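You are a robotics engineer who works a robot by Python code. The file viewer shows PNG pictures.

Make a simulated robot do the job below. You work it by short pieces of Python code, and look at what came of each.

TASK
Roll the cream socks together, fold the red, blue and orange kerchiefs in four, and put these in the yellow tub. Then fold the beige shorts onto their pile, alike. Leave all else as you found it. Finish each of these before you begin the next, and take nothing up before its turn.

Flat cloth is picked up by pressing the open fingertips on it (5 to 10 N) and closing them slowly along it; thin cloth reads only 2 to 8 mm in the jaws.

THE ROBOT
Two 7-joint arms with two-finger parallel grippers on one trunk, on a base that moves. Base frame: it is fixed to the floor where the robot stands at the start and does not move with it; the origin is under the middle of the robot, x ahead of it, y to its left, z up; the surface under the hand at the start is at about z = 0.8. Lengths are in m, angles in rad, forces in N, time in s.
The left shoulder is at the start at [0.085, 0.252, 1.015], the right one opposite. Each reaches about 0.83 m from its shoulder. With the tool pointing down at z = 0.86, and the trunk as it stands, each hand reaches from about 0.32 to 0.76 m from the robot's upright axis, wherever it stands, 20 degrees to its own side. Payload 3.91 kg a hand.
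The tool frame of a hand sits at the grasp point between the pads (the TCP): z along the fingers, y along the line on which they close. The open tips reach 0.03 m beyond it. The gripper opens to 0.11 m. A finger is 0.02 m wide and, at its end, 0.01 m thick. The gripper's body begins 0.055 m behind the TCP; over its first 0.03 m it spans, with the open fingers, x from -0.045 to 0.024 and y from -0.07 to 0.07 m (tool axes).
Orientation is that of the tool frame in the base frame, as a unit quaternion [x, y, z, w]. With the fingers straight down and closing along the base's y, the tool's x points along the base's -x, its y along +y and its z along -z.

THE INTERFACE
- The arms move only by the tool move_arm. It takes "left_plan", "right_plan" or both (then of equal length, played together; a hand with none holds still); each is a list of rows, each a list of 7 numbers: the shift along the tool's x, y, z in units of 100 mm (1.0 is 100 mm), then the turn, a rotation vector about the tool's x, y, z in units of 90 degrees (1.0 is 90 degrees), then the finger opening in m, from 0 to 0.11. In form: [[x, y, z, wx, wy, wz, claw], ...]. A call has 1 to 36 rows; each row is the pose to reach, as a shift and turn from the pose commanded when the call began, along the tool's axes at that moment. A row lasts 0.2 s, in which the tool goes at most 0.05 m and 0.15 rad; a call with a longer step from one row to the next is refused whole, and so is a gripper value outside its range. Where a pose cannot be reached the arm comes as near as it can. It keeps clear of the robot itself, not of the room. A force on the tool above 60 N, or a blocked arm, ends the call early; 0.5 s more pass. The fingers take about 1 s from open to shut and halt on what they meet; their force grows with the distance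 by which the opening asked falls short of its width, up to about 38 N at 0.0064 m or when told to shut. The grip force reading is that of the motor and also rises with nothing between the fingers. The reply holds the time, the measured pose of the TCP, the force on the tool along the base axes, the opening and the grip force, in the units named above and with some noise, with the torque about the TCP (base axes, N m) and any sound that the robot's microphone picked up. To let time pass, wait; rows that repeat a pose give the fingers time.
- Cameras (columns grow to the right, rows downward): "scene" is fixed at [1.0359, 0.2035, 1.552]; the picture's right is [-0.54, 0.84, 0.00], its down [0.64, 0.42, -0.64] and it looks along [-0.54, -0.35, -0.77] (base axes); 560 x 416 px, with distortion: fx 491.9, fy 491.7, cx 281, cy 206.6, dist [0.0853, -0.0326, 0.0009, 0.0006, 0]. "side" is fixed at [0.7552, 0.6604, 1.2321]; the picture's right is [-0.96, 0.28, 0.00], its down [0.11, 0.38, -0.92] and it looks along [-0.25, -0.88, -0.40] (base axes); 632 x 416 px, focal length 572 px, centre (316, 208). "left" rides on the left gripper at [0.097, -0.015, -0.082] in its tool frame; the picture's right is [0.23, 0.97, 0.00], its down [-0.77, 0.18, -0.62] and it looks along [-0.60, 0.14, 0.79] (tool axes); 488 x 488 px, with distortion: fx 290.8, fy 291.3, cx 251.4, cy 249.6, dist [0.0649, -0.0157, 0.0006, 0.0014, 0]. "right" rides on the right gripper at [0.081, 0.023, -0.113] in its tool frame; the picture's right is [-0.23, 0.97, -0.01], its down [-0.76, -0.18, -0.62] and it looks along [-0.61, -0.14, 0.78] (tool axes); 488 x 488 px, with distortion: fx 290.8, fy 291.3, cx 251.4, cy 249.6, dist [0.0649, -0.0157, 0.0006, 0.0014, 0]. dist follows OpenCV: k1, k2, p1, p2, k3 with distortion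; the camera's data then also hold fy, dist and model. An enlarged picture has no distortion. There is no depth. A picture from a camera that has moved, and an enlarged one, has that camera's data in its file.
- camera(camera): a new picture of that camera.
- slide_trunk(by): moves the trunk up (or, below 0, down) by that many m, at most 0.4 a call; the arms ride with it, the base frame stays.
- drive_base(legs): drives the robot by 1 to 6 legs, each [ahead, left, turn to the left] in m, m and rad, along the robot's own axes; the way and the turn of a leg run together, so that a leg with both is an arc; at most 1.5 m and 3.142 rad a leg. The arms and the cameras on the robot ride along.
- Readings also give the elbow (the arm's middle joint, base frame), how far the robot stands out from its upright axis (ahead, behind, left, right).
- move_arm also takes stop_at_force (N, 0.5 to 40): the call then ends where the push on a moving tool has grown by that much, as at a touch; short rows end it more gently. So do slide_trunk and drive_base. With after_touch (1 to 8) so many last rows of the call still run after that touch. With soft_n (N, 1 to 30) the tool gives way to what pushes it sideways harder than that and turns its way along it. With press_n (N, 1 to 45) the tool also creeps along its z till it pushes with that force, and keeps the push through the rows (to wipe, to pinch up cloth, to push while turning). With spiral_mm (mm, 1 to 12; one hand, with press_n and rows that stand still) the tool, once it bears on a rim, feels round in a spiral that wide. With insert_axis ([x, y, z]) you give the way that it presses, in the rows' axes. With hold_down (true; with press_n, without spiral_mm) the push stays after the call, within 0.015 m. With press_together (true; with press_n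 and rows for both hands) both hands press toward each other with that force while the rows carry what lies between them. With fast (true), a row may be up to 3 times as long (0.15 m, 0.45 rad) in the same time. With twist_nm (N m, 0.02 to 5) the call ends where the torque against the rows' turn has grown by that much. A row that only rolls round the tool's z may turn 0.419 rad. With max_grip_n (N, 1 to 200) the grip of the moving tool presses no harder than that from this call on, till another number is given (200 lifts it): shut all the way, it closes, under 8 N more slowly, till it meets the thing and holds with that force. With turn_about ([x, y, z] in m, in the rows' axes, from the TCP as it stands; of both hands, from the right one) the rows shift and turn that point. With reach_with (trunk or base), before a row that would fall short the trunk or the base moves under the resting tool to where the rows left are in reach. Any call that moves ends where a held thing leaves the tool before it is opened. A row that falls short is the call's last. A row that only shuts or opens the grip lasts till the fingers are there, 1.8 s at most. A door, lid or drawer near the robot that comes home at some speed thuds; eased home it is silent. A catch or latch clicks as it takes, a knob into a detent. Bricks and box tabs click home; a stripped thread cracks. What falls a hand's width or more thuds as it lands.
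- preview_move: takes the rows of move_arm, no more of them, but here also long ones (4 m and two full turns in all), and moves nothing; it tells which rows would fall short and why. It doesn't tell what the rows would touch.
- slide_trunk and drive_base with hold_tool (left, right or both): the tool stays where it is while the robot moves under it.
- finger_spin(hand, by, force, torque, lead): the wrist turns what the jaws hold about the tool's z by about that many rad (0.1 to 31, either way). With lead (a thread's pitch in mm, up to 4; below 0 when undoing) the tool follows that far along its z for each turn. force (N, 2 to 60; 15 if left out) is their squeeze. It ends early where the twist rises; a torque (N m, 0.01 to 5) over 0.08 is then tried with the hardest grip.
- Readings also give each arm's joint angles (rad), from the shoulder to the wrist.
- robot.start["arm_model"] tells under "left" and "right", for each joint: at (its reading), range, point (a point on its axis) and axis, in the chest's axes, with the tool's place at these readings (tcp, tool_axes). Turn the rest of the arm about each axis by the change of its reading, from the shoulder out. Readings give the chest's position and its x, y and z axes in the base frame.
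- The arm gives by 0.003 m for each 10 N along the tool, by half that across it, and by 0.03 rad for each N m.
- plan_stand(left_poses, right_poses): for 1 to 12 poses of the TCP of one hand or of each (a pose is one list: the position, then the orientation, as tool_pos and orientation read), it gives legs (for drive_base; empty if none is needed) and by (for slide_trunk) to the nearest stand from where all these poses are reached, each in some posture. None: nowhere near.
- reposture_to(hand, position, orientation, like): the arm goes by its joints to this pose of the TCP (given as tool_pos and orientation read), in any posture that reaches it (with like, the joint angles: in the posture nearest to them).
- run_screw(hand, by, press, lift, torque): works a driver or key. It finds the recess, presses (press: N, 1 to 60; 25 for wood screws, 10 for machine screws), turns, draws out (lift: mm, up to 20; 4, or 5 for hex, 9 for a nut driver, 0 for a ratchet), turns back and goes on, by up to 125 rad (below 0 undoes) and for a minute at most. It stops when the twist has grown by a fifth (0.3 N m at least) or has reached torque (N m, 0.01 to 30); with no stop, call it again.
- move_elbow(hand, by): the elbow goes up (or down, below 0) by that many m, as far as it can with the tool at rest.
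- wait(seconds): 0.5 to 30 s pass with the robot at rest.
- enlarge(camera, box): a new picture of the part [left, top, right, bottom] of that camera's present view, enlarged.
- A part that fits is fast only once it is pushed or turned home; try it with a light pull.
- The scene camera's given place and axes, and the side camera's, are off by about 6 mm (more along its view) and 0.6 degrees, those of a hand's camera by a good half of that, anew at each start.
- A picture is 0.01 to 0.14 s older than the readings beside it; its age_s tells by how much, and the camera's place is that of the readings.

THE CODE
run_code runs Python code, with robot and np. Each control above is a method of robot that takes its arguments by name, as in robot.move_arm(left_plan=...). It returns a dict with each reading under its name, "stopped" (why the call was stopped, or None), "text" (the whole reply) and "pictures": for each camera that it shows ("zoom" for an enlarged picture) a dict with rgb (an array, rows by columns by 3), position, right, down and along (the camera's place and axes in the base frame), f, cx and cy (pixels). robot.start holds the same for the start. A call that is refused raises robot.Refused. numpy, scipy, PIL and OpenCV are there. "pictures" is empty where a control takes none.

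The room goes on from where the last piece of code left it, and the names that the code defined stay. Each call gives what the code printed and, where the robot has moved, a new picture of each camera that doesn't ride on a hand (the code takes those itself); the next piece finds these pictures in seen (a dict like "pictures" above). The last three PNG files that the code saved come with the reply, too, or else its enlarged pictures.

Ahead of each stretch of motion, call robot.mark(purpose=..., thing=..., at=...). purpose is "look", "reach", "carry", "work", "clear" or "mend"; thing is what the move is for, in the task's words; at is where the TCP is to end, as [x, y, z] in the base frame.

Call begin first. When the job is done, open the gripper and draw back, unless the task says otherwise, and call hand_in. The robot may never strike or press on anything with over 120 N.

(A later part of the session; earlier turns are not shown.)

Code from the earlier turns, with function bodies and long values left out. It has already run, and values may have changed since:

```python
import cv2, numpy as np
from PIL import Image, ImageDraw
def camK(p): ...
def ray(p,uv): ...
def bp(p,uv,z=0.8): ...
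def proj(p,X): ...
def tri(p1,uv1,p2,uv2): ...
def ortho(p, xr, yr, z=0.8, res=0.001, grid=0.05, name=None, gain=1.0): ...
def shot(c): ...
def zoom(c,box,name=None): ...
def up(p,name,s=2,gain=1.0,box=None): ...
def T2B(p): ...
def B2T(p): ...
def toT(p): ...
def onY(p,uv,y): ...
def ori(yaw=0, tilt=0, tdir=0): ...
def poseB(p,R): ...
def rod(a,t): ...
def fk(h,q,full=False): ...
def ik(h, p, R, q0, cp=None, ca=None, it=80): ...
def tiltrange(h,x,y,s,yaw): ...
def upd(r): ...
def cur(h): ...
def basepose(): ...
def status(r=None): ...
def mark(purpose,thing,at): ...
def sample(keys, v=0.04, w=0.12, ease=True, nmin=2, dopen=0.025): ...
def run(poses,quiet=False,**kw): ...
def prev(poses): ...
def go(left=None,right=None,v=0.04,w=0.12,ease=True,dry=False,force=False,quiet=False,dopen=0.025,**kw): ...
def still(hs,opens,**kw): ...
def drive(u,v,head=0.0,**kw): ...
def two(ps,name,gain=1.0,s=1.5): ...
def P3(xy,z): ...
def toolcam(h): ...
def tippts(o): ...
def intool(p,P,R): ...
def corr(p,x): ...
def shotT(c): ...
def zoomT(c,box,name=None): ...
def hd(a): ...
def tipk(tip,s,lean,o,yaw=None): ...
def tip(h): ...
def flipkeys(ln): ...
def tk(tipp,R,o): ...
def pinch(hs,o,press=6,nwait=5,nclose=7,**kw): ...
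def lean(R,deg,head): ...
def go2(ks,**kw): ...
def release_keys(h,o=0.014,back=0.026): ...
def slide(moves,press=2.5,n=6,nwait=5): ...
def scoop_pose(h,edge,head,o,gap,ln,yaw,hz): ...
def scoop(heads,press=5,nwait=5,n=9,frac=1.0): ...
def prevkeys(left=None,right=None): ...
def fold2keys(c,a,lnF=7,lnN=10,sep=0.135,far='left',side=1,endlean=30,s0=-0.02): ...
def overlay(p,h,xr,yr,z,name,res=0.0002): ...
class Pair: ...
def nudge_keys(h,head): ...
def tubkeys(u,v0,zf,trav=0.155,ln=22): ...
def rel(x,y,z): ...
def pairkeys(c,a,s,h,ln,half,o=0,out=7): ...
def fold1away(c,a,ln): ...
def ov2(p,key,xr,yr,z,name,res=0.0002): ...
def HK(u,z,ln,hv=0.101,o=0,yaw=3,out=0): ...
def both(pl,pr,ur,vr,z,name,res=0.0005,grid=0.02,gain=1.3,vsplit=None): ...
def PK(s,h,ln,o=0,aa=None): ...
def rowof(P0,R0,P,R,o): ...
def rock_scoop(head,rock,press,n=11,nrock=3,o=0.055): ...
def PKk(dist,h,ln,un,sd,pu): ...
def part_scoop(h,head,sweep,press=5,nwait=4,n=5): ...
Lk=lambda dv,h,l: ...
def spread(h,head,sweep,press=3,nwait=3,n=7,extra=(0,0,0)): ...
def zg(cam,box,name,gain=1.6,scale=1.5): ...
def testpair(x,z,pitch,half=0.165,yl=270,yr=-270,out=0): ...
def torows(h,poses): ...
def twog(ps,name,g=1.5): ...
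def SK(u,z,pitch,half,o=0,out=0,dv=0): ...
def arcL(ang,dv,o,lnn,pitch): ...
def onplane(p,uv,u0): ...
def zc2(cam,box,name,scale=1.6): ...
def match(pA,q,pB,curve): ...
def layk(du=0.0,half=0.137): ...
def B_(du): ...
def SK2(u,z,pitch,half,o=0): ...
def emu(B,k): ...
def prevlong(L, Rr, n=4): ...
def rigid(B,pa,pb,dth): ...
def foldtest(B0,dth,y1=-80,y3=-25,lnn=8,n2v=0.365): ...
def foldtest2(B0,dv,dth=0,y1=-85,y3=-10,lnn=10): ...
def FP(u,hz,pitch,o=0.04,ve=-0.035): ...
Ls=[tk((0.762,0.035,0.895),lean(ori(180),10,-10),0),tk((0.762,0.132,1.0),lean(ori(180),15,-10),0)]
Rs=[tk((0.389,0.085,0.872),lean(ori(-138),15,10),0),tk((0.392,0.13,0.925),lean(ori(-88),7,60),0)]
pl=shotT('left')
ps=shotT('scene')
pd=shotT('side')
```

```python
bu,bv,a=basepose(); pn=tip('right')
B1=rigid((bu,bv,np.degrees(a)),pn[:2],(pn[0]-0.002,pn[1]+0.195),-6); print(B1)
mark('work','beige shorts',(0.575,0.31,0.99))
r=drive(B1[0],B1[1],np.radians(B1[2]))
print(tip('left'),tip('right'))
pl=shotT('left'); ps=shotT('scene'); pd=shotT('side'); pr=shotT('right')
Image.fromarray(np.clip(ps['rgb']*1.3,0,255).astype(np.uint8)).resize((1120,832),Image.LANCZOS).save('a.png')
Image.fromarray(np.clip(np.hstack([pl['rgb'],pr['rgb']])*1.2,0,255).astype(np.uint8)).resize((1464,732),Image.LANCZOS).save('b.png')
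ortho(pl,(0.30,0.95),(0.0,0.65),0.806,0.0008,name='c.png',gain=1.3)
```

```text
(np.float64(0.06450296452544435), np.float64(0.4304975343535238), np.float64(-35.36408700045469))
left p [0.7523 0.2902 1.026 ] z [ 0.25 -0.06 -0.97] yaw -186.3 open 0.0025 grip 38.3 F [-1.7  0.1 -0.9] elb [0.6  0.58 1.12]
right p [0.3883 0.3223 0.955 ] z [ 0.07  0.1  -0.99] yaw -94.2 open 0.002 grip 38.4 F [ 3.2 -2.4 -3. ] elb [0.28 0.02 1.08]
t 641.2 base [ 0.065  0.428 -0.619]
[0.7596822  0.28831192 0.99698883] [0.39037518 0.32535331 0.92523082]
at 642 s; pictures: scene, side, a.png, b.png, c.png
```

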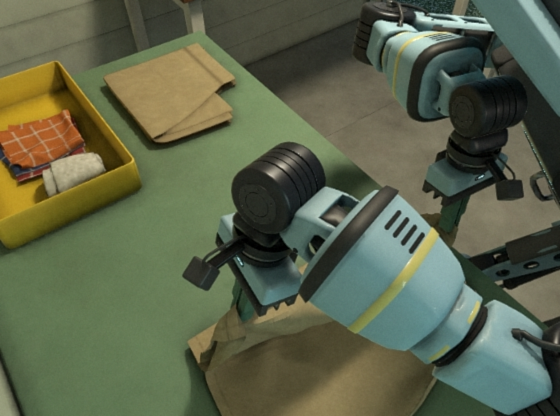

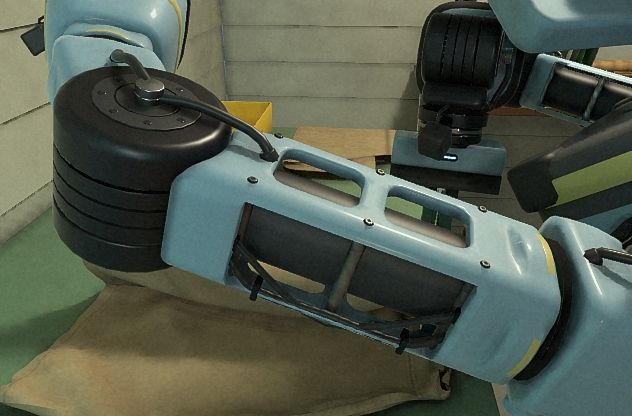

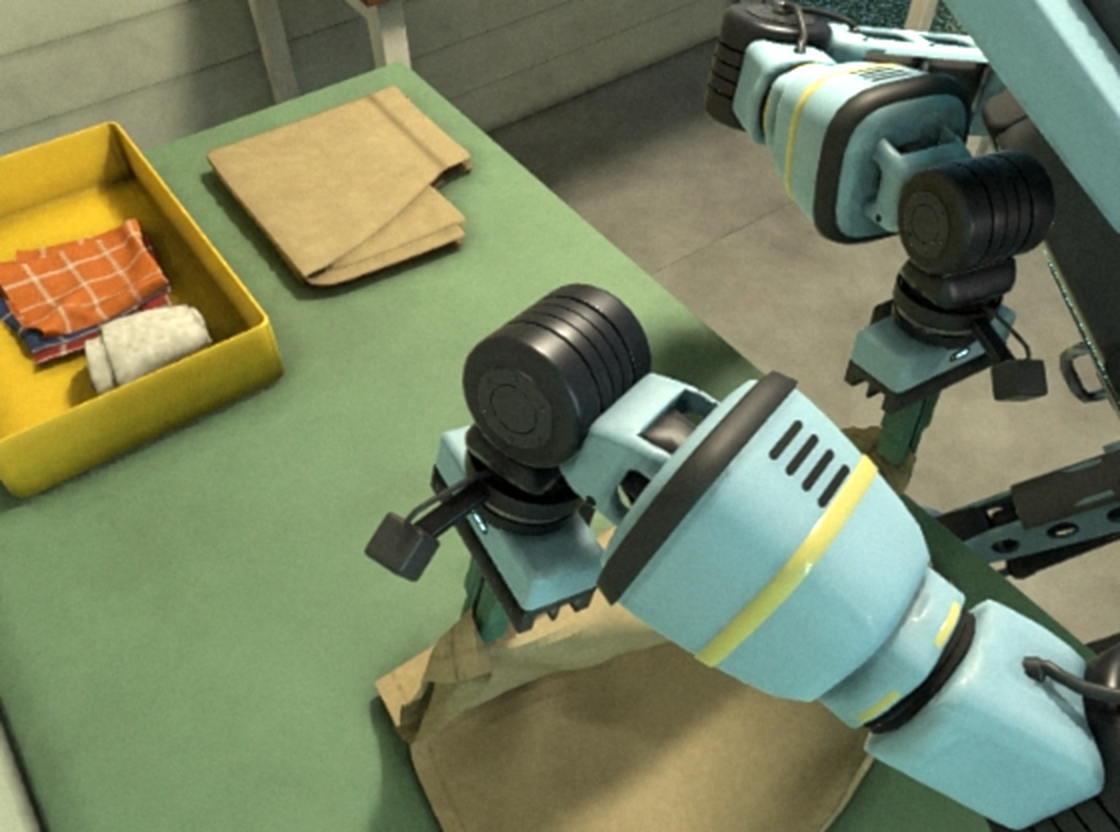

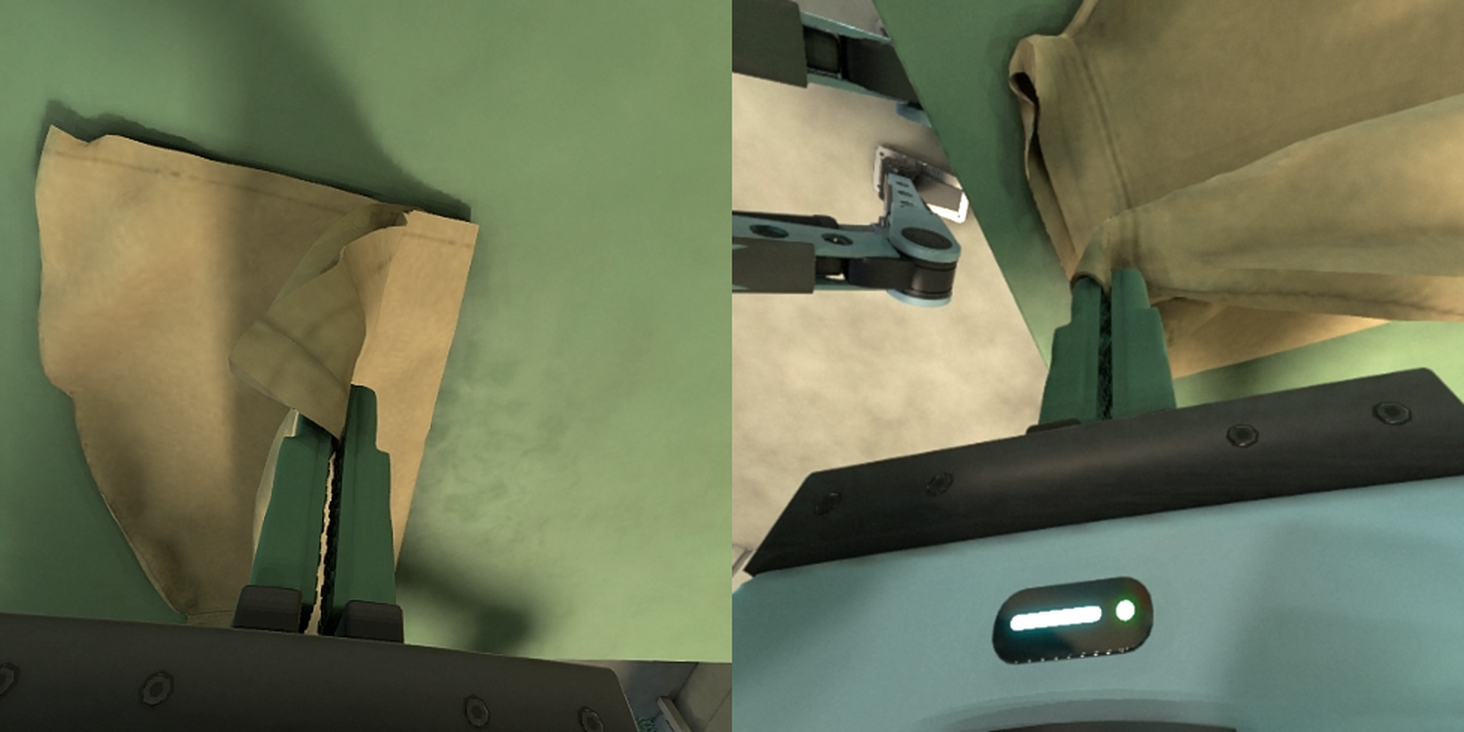

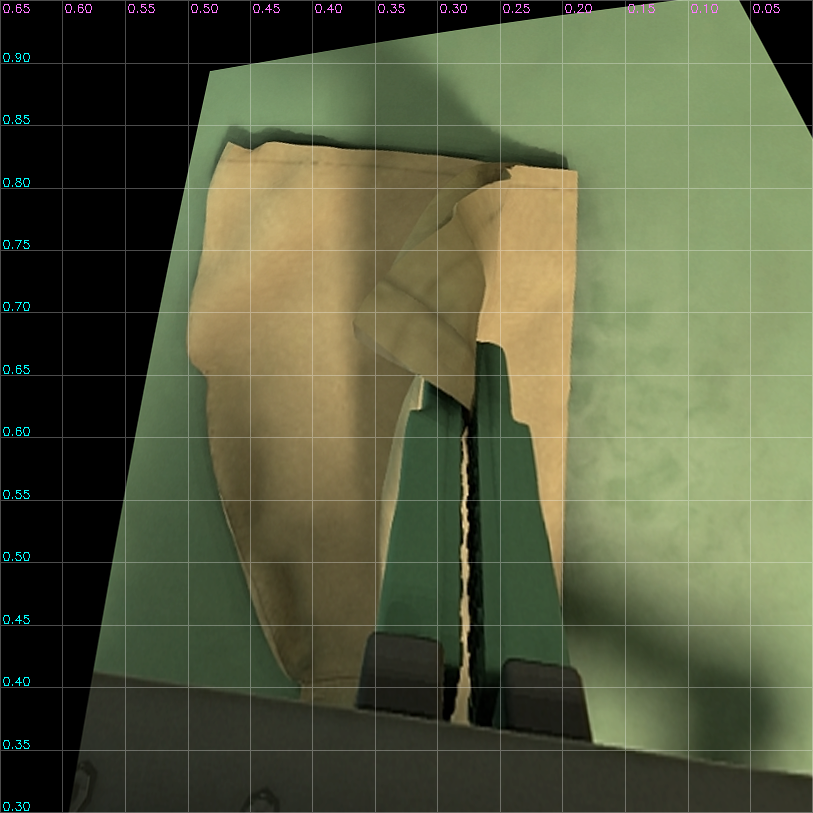

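```python
mark('work','beige shorts',(0.575,0.42,0.87))
Ls=[tk((0.762,0.36,0.95),lean(ori(178),12,10),0),tk((0.764,0.435,0.875),lean(ori(180),10,45),0)]
Rs=[tk((0.388,0.352,0.898),lean(ori(-62),8,65),0),tk((0.386,0.378,0.862),lean(ori(-32),12,60),0)]
r=go(left=Ls,right=Rs,v=0.028,w=0.135)
pl=shotT('left'); ps=shotT('scene'); pd=shotT('side'); pr=shotT('right')
ortho(ps,(0.30,0.95),(0.0,0.65),0.81,0.0008,name='a.png',gain=1.3)
Image.fromarray(np.clip(np.hstack([pl['rgb'],pr['rgb']])*1.2,0,255).astype(np.uint8)).resize((1464,732),Image.LANCZOS).save('b.png')
Image.fromarray(np.clip(pd['rgb']*1.3,0,255).astype(np.uint8)).resize((1264,832),Image.LANCZOS).save('c.png')
```

```text
10 rows; preview: right hand would fall short: row 6, 7, 8, 9, 10 (row 6: the arm would meet the robot's body; short by 0.005 m and 0.07 rad; the last pose is in reach with the trunk moved by 0.05 m; with reach_with the robot looks for a place from which the rows are in reach)
Traceback (most recent call last):
  File "code222", line 4, in <module>
    r=go(left=Ls,right=Rs,v=0.028,w=0.135)
  File "code8", line 67, in go
    if not ok and not force: raise RuntimeError('would fall short')
                             ^^^^^^^^^^^^^^^^^^^^^^^^^^^^^^^^^^^^^^
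RuntimeError: would fall short
at 642 s; pictures: scene, side
```

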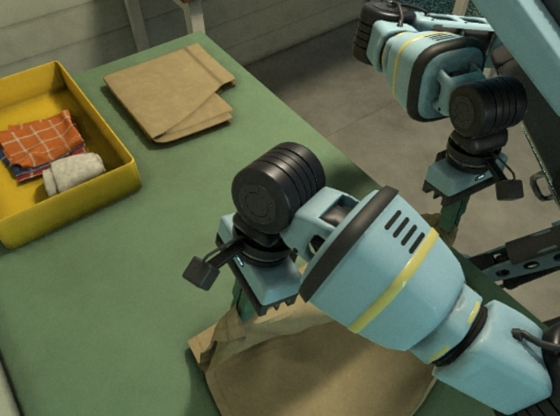

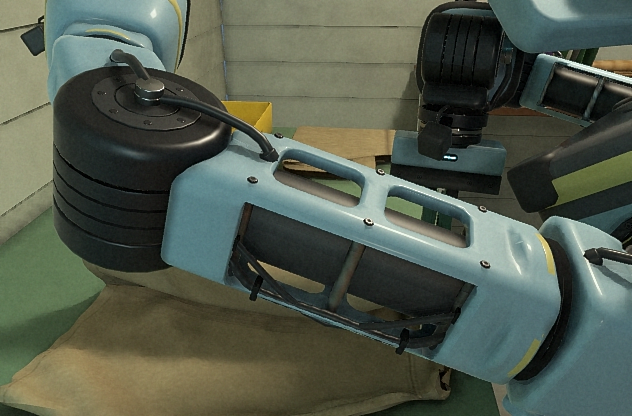

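```python
Lf=Ls+[tk((0.764,0.462,0.825),lean(ori(180),10,60),0)]
for ln,hh,y2,y3 in ((12,90,-32,-15),(18,90,-32,-15),(15,105,-32,-15),(22,85,-35,-20),(12,90,-45,-35)):
    Rs=[tk((0.388,0.352,0.898),lean(ori(-62),ln*0.8,hh),0),tk((0.386,0.378,0.862),lean(ori(y2),ln,hh),0),tk((0.384,0.398,0.825),lean(ori(y3),ln+3,hh),0)]
    print(ln,hh,y2,y3); go(left=Lf,right=Rs,v=0.028,w=0.135,dry=True)
```

```text
12 90 -32 -15
12 rows; preview: every row is in reach
18 90 -32 -15
12 rows; preview: every row is in reach
15 105 -32 -15
12 rows; preview: every row is in reach
22 85 -35 -20
12 rows; preview: every row is in reach
12 90 -45 -35
12 rows; preview: every row is in reach
at 642 s; pictures: scene, side
```

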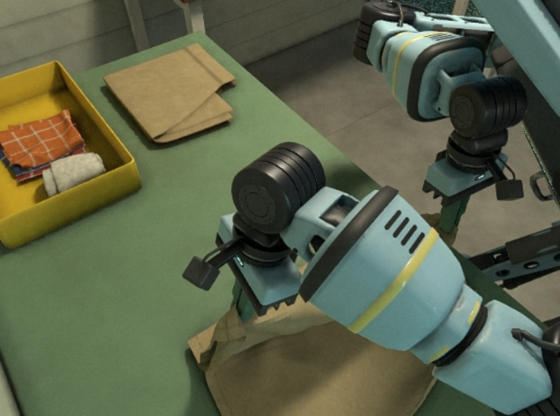

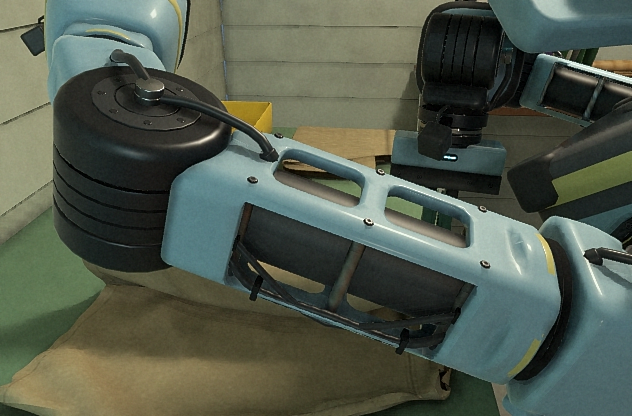

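```python
mark('work','beige shorts',(0.575,0.42,0.87))
Ls=[tk((0.762,0.36,0.95),lean(ori(178),16,-40),0),tk((0.764,0.435,0.875),lean(ori(180),20,-70),0)]
Rs=[tk((0.388,0.352,0.898),lean(ori(-62),10,90),0),tk((0.386,0.378,0.862),lean(ori(-32),12,90),0)]
r=go(left=Ls,right=Rs,v=0.028,w=0.135)
pl=shotT('left'); ps=shotT('scene'); pd=shotT('side'); pr=shotT('right')
ortho(ps,(0.30,0.95),(0.0,0.65),0.81,0.0008,name='a.png',gain=1.3)
Image.fromarray(np.clip(np.hstack([pl['rgb'],pr['rgb']])*1.2,0,255).astype(np.uint8)).resize((1464,732),Image.LANCZOS).save('b.png')
Image.fromarray(np.clip(pd['rgb']*1.3,0,255).astype(np.uint8)).resize((1264,832),Image.LANCZOS).save('c.png')
```

```text
10 rows; preview: every row is in reach
left p [0.7605 0.446  0.9029] z [ 0.12 -0.32 -0.94] yaw -181.5 open 0.0025 grip 38.1 F [-1.4  0.2 -0.2] elb [0.57 0.76 1.03]
right p [0.3864 0.373  0.8911] z [ 0.    0.21 -0.98] yaw -32.6 open 0.002 grip 38.5 F [ 0.6 -0.2 -0.4] elb [0.3  0.05 1.01]
t 644.2 base [ 0.065  0.428 -0.617]
at 644 s; pictures: scene, side, a.png, b.png, c.png
```

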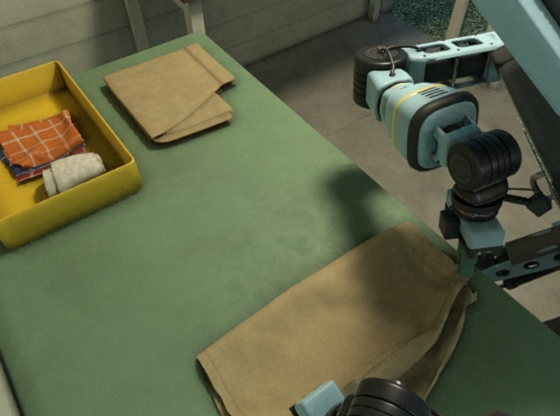

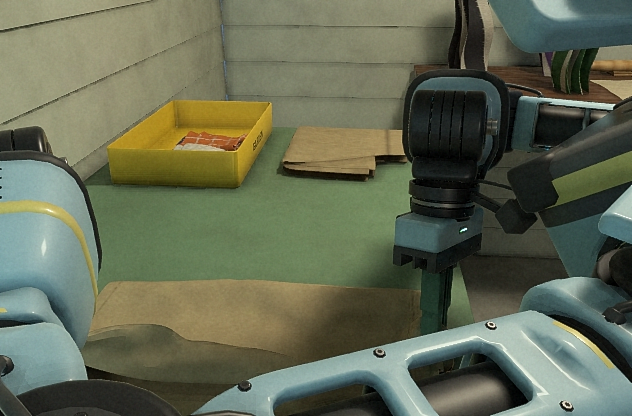

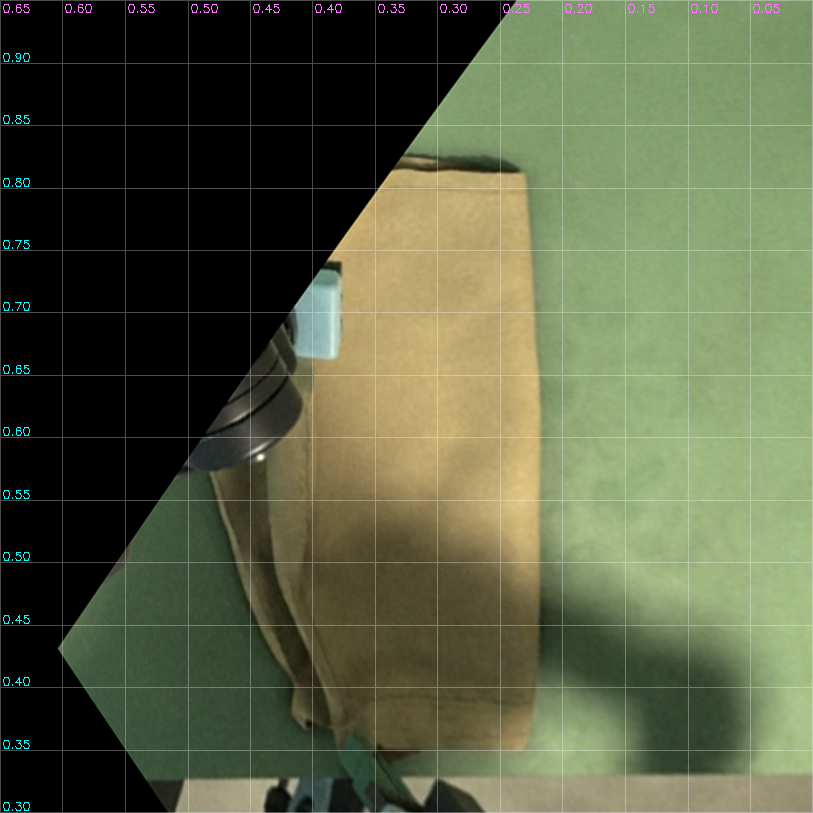

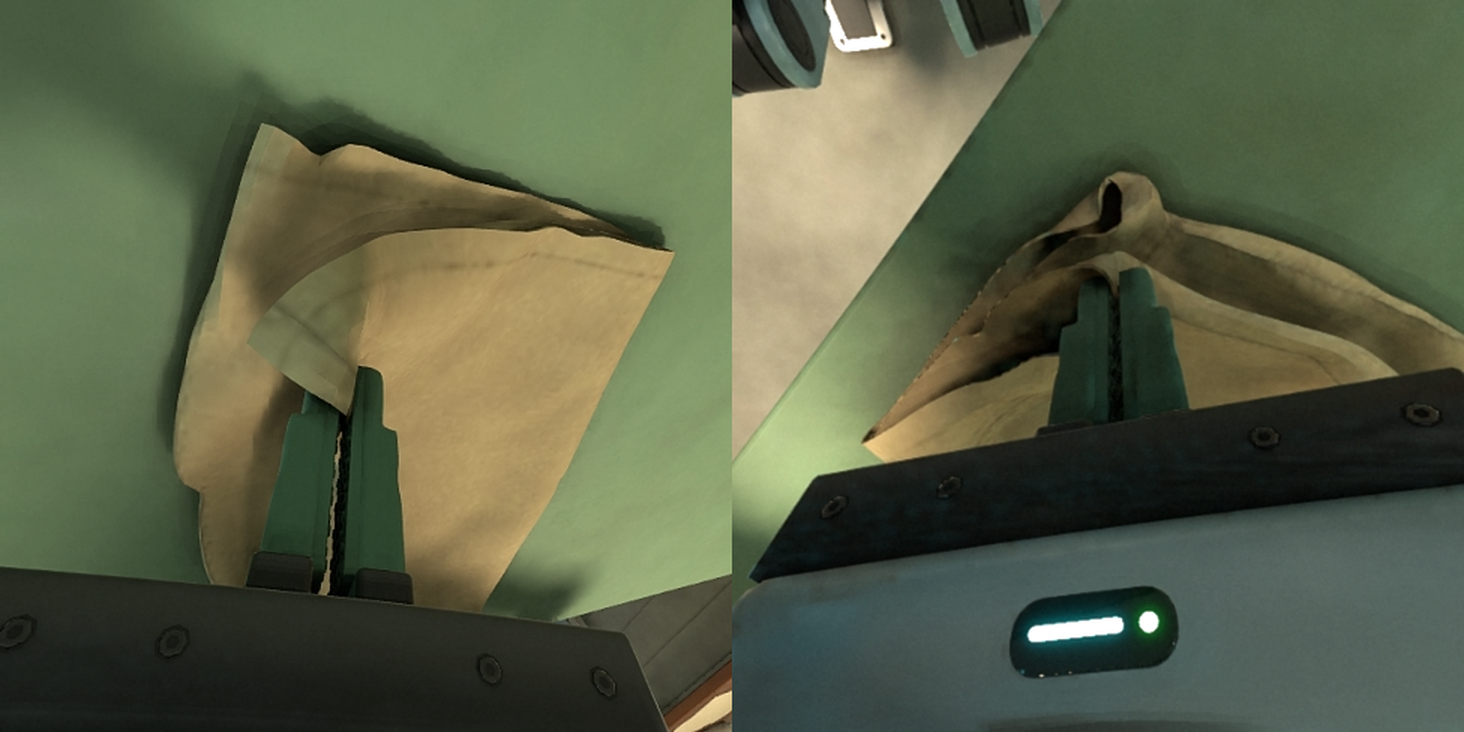

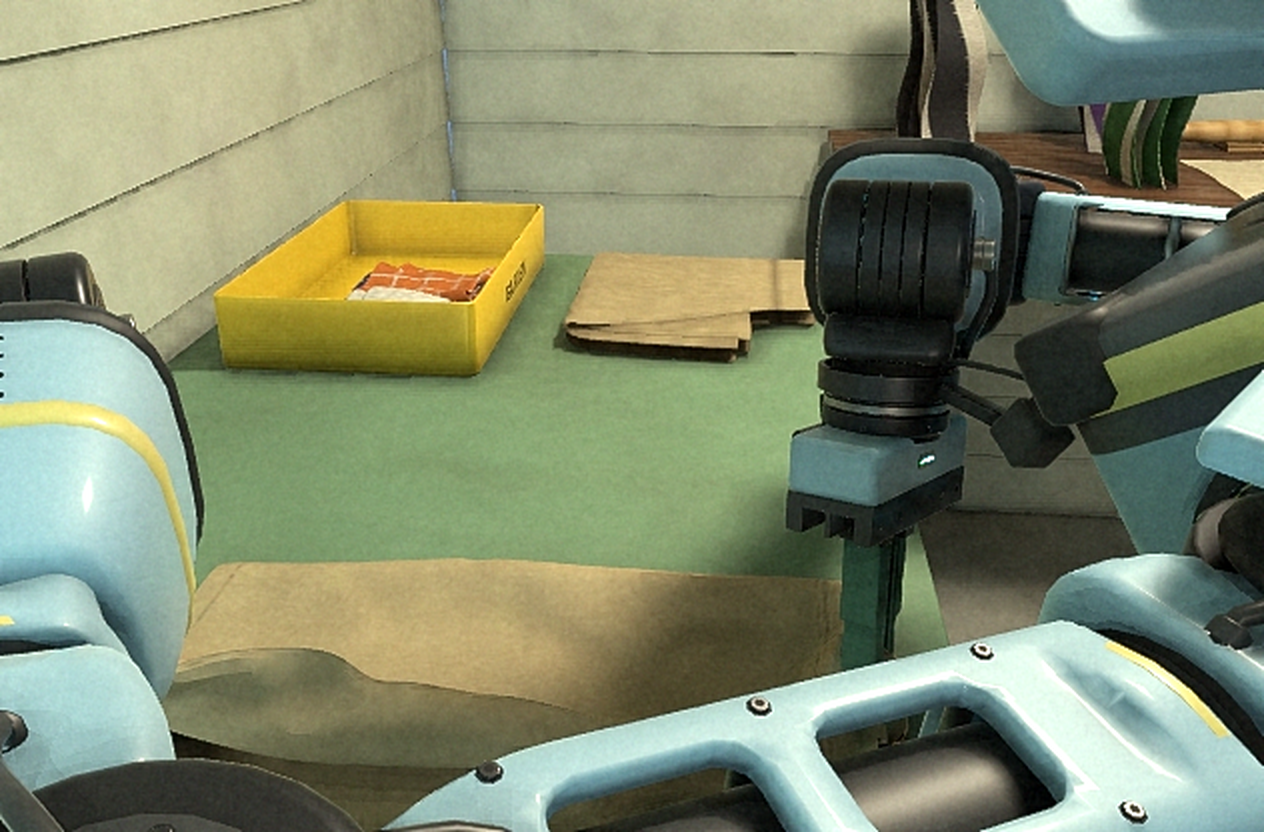

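```python
zg('scene',[330,230,520,416],'a.png',gain=2.0,scale=1.5)
zg('side',[70,270,330,416],'b.png',gain=1.6,scale=1.5)
zg('right',[200,90,488,300],'c.png',gain=1.6,scale=1.5)
```

```text
at 644 s; pictures: a.png, b.png, c.png
```

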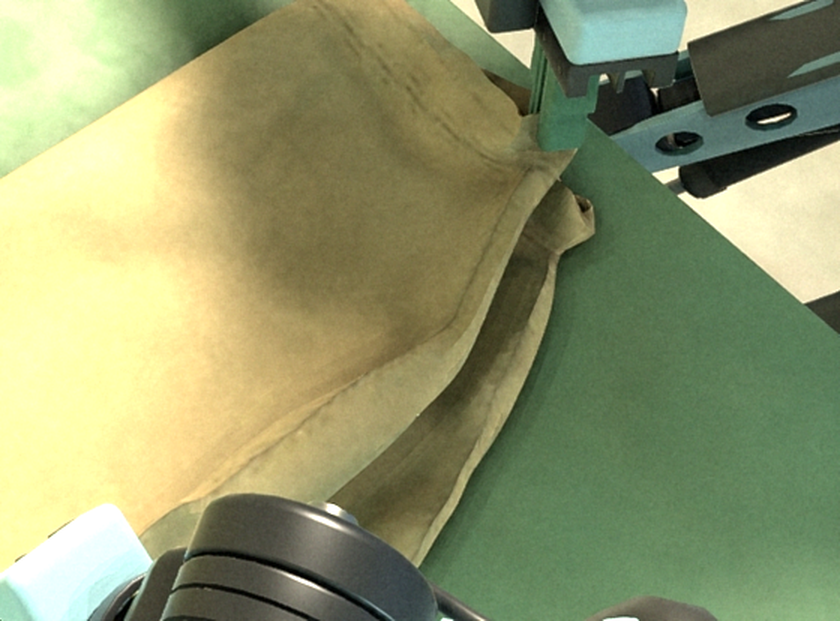

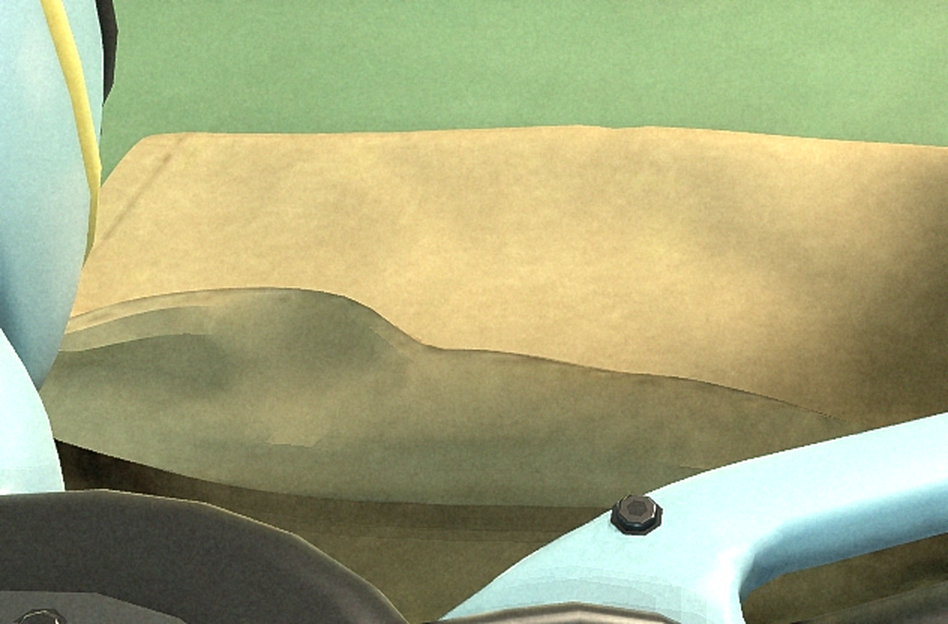

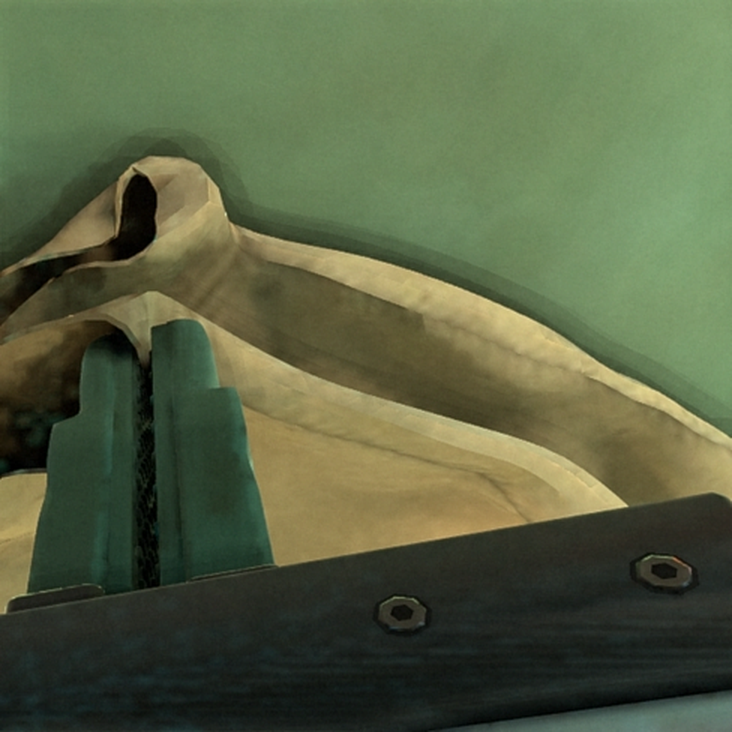

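```python
mark('work','beige shorts',(0.575,0.44,0.85))
Ls=[tk((0.765,0.463,0.826),lean(ori(180),42,-85),0)]
Rs=[tk((0.384,0.398,0.828),lean(ori(-15),13,90),0)]
r=go(left=Ls,right=Rs,v=0.02,w=0.09)
pl=shotT('left'); ps=shotT('scene'); pd=shotT('side'); pr=shotT('right')
ortho(ps,(0.30,0.95),(0.0,0.65),0.81,0.0008,name='a.png',gain=1.3)
Image.fromarray(np.clip(np.hstack([pl['rgb'],pr['rgb']])*1.2,0,255).astype(np.uint8)).resize((1464,732),Image.LANCZOS).save('b.png')
zg('scene',[330,230,520,416],'c.png',gain=2.0,scale=1.5)
```

```text
7 rows; preview: every row is in reach
left p [0.7626 0.4831 0.8485] z [ 0.06 -0.67 -0.74] yaw -181.3 open 0.0025 grip 38.1 F [-1.1 -0.1  0.3] elb [0.52 0.82 1.01]
right p [0.3839 0.3907 0.8573] z [ 0.    0.22 -0.97] yaw -15.4 open 0.002 grip 38.1 F [-0.5  0.7  1.1] elb [0.3  0.06 0.99]
t 646.2 base [ 0.065  0.428 -0.617]
at 646 s; pictures: scene, side, a.png, b.png, c.png
```

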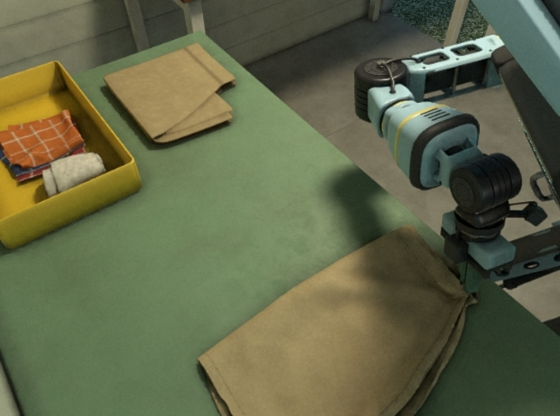

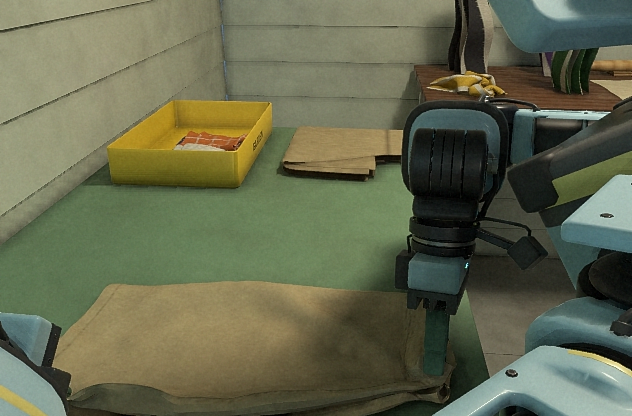

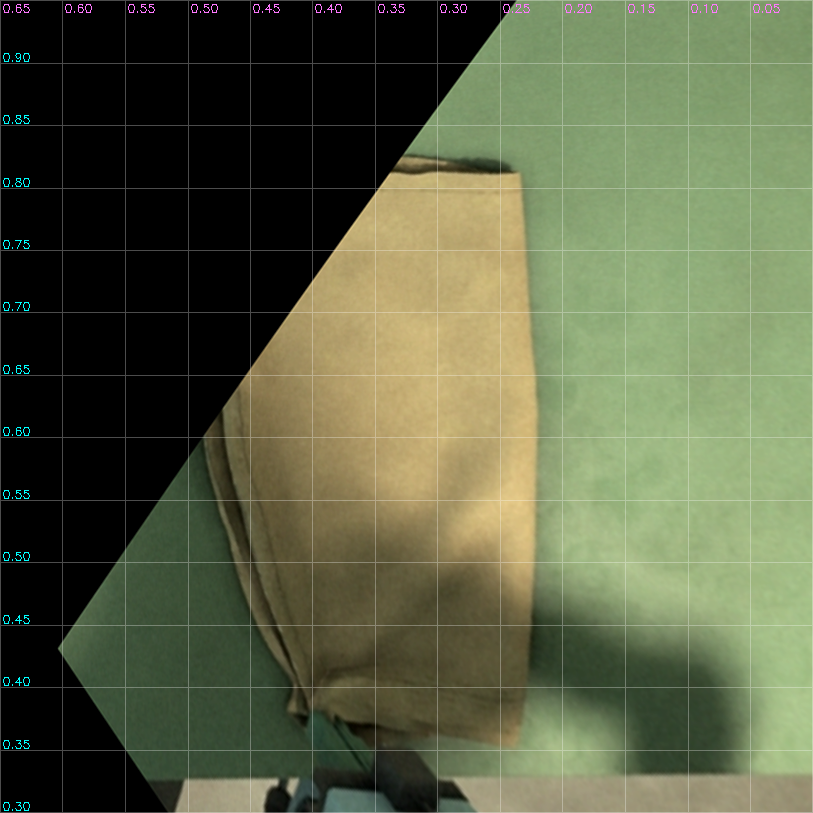

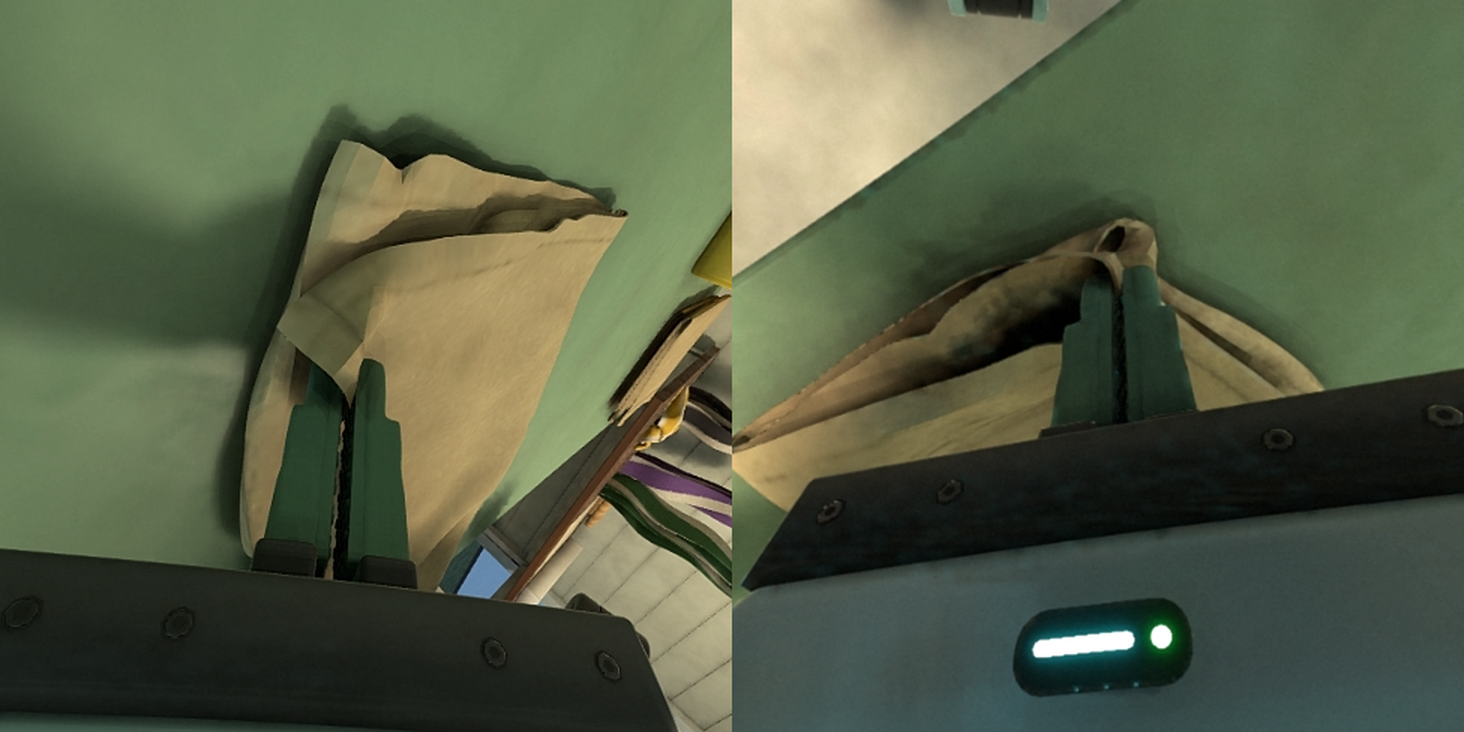

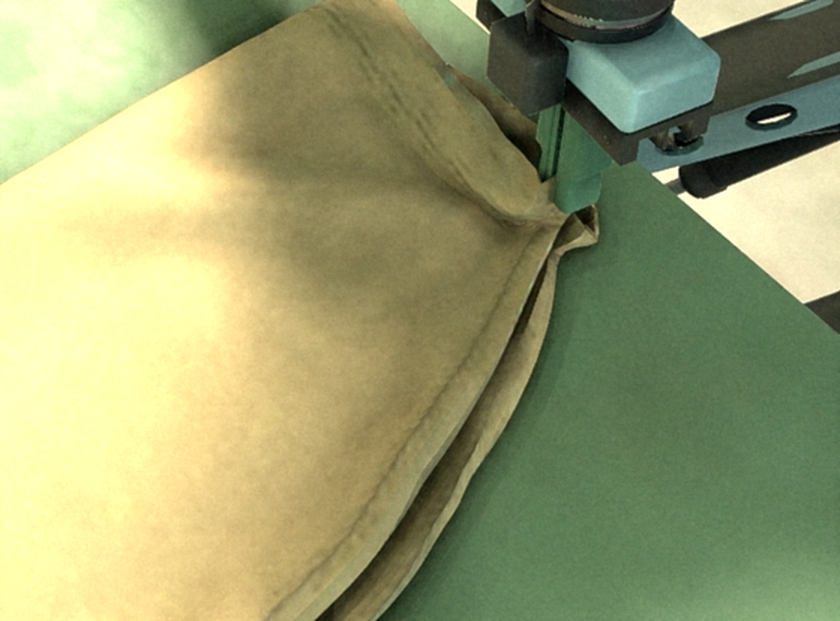

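```python
Ls=[tk((0.765,0.476,0.832),lean(ori(180),42,-85),0.022),tk((0.763,0.508,0.868),lean(ori(180),34,-85),0.034),tk((0.71,0.51,0.94),lean(ori(180),14,-85),0.04),tk((0.64,0.485,0.95),ori(180),0.042)]
Rs=[tk((0.370,0.400,0.832),lean(ori(-18),14,110),0.018),tk((0.366,0.392,0.876),lean(ori(-42),13,115),0.03),tk((0.45,0.30,0.95),lean(ori(-112),6,90),0.04),tk((0.57,0.215,0.95),ori(-180),0.042)]
ok=go(left=Ls,right=Rs,v=[0.01,0.022,0.04,0.04],w=0.138,dopen=0.01,dry=True)
if ok:
    mark('clear','beige shorts',(0.605,0.35,0.98))
    r=go(left=Ls,right=Rs,v=[0.01,0.022,0.04,0.04],w=0.138,dopen=0.01)
    pl=shotT('left'); ps=shotT('scene'); pd=shotT('side'); pr=shotT('right')
    ortho(ps,(0.30,0.95),(0.0,0.65),0.81,0.0008,name='a.png',gain=1.3)
    Image.fromarray(np.clip(np.hstack([pl['rgb'],pr['rgb']])*1.2,0,255).astype(np.uint8)).resize((1464,732),Image.LANCZOS).save('b.png')
```

```text
25 rows; preview: right hand would fall short: row 5, 6, 7, 8, 9, 10, 11, 23, 24, 25 (row 5: the arm would meet the robot's body; short by 0.018 m and 0.14 rad; the last pose is in reach with the trunk moved by 0.1 m; with reach_with the robot looks for a place from which the rows are in reach)
at 646 s; pictures: scene, side
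```

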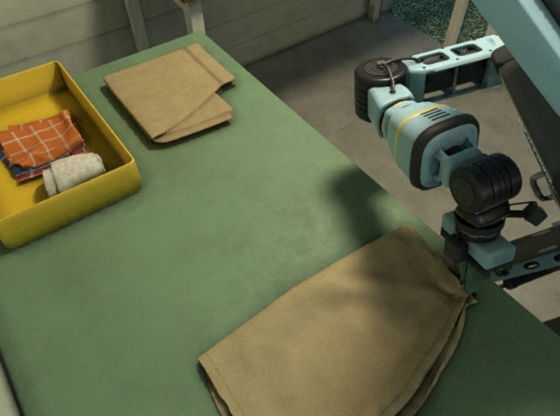

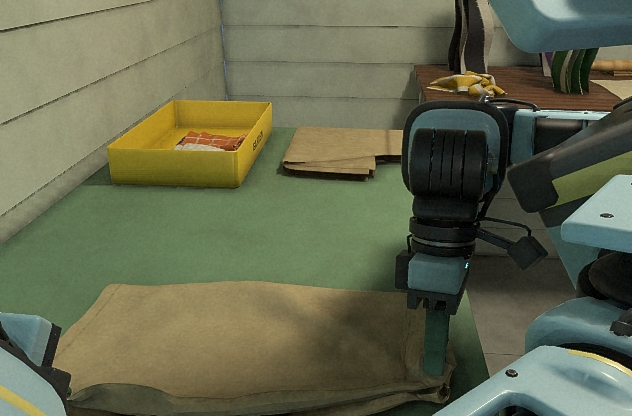

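```python
best=None
for ln,hh in ((20,130),(25,135),(28,145)):
    Rs=[tk((0.370,0.400,0.832),lean(ori(-16),ln*0.85,hh-10),0.018),tk((0.370,0.388,0.876),lean(ori(-28),ln,hh),0.03),tk((0.44,0.29,0.94),lean(ori(-105),8,hh),0.04),tk((0.535,0.20,0.95),lean(ori(-180),4,30),0.042)]
    print(ln,hh); ok=go(left=Ls,right=Rs,v=[0.01,0.022,0.04,0.04],w=0.138,dopen=0.01,dry=True)
    if ok and best is None: best=Rs
```

```text
20 130
26 rows; preview: every row is in reach
25 135
26 rows; preview: every row is in reach
28 145
26 rows; preview: every row is in reach
at 646 s; pictures: scene, side
```

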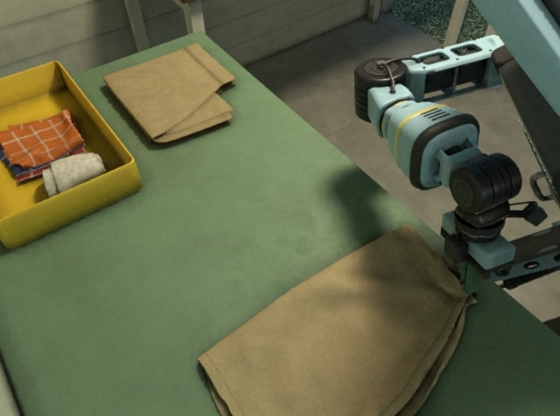

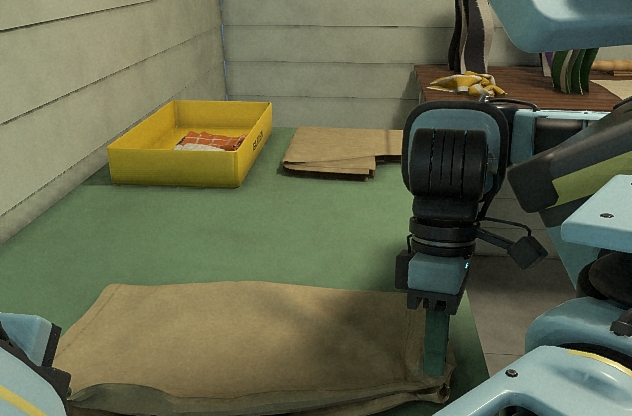

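```python
mark('clear','beige shorts',(0.59,0.34,0.98))
r=go(left=Ls,right=best,v=[0.01,0.022,0.04,0.04],w=0.138,dopen=0.01)
pl=shotT('left'); ps=shotT('scene'); pd=shotT('side'); pr=shotT('right')
ortho(ps,(0.30,0.95),(0.0,0.65),0.81,0.0008,name='a.png',gain=1.3)
Image.fromarray(np.clip(np.hstack([pl['rgb'],pr['rgb']])*1.2,0,255).astype(np.uint8)).resize((1464,732),Image.LANCZOS).save('b.png')
ortho(pl,(0.30,0.90),(0.15,0.65),0.812,0.0007,name='c.png',gain=1.3)
```

```text
26 rows; preview: every row is in reach
left p [0.6407 0.485  0.9806] z [-0. -0. -1.] yaw -180.2 open 0.0418 grip 0.1 F [-1.3  0.1  0. ] elb [0.56 0.76 1.05]
right p [0.5341 0.1992 0.9799] z [ 0.06  0.04 -1.  ] yaw -179.8 open 0.0415 grip 0.0 F [ 5.  -4.2 -4.7] elb [0.27 0.03 1.12]
t 652.0 base [ 0.065  0.428 -0.617]
at 652 s; pictures: scene, side, a.png, b.png, c.png
```

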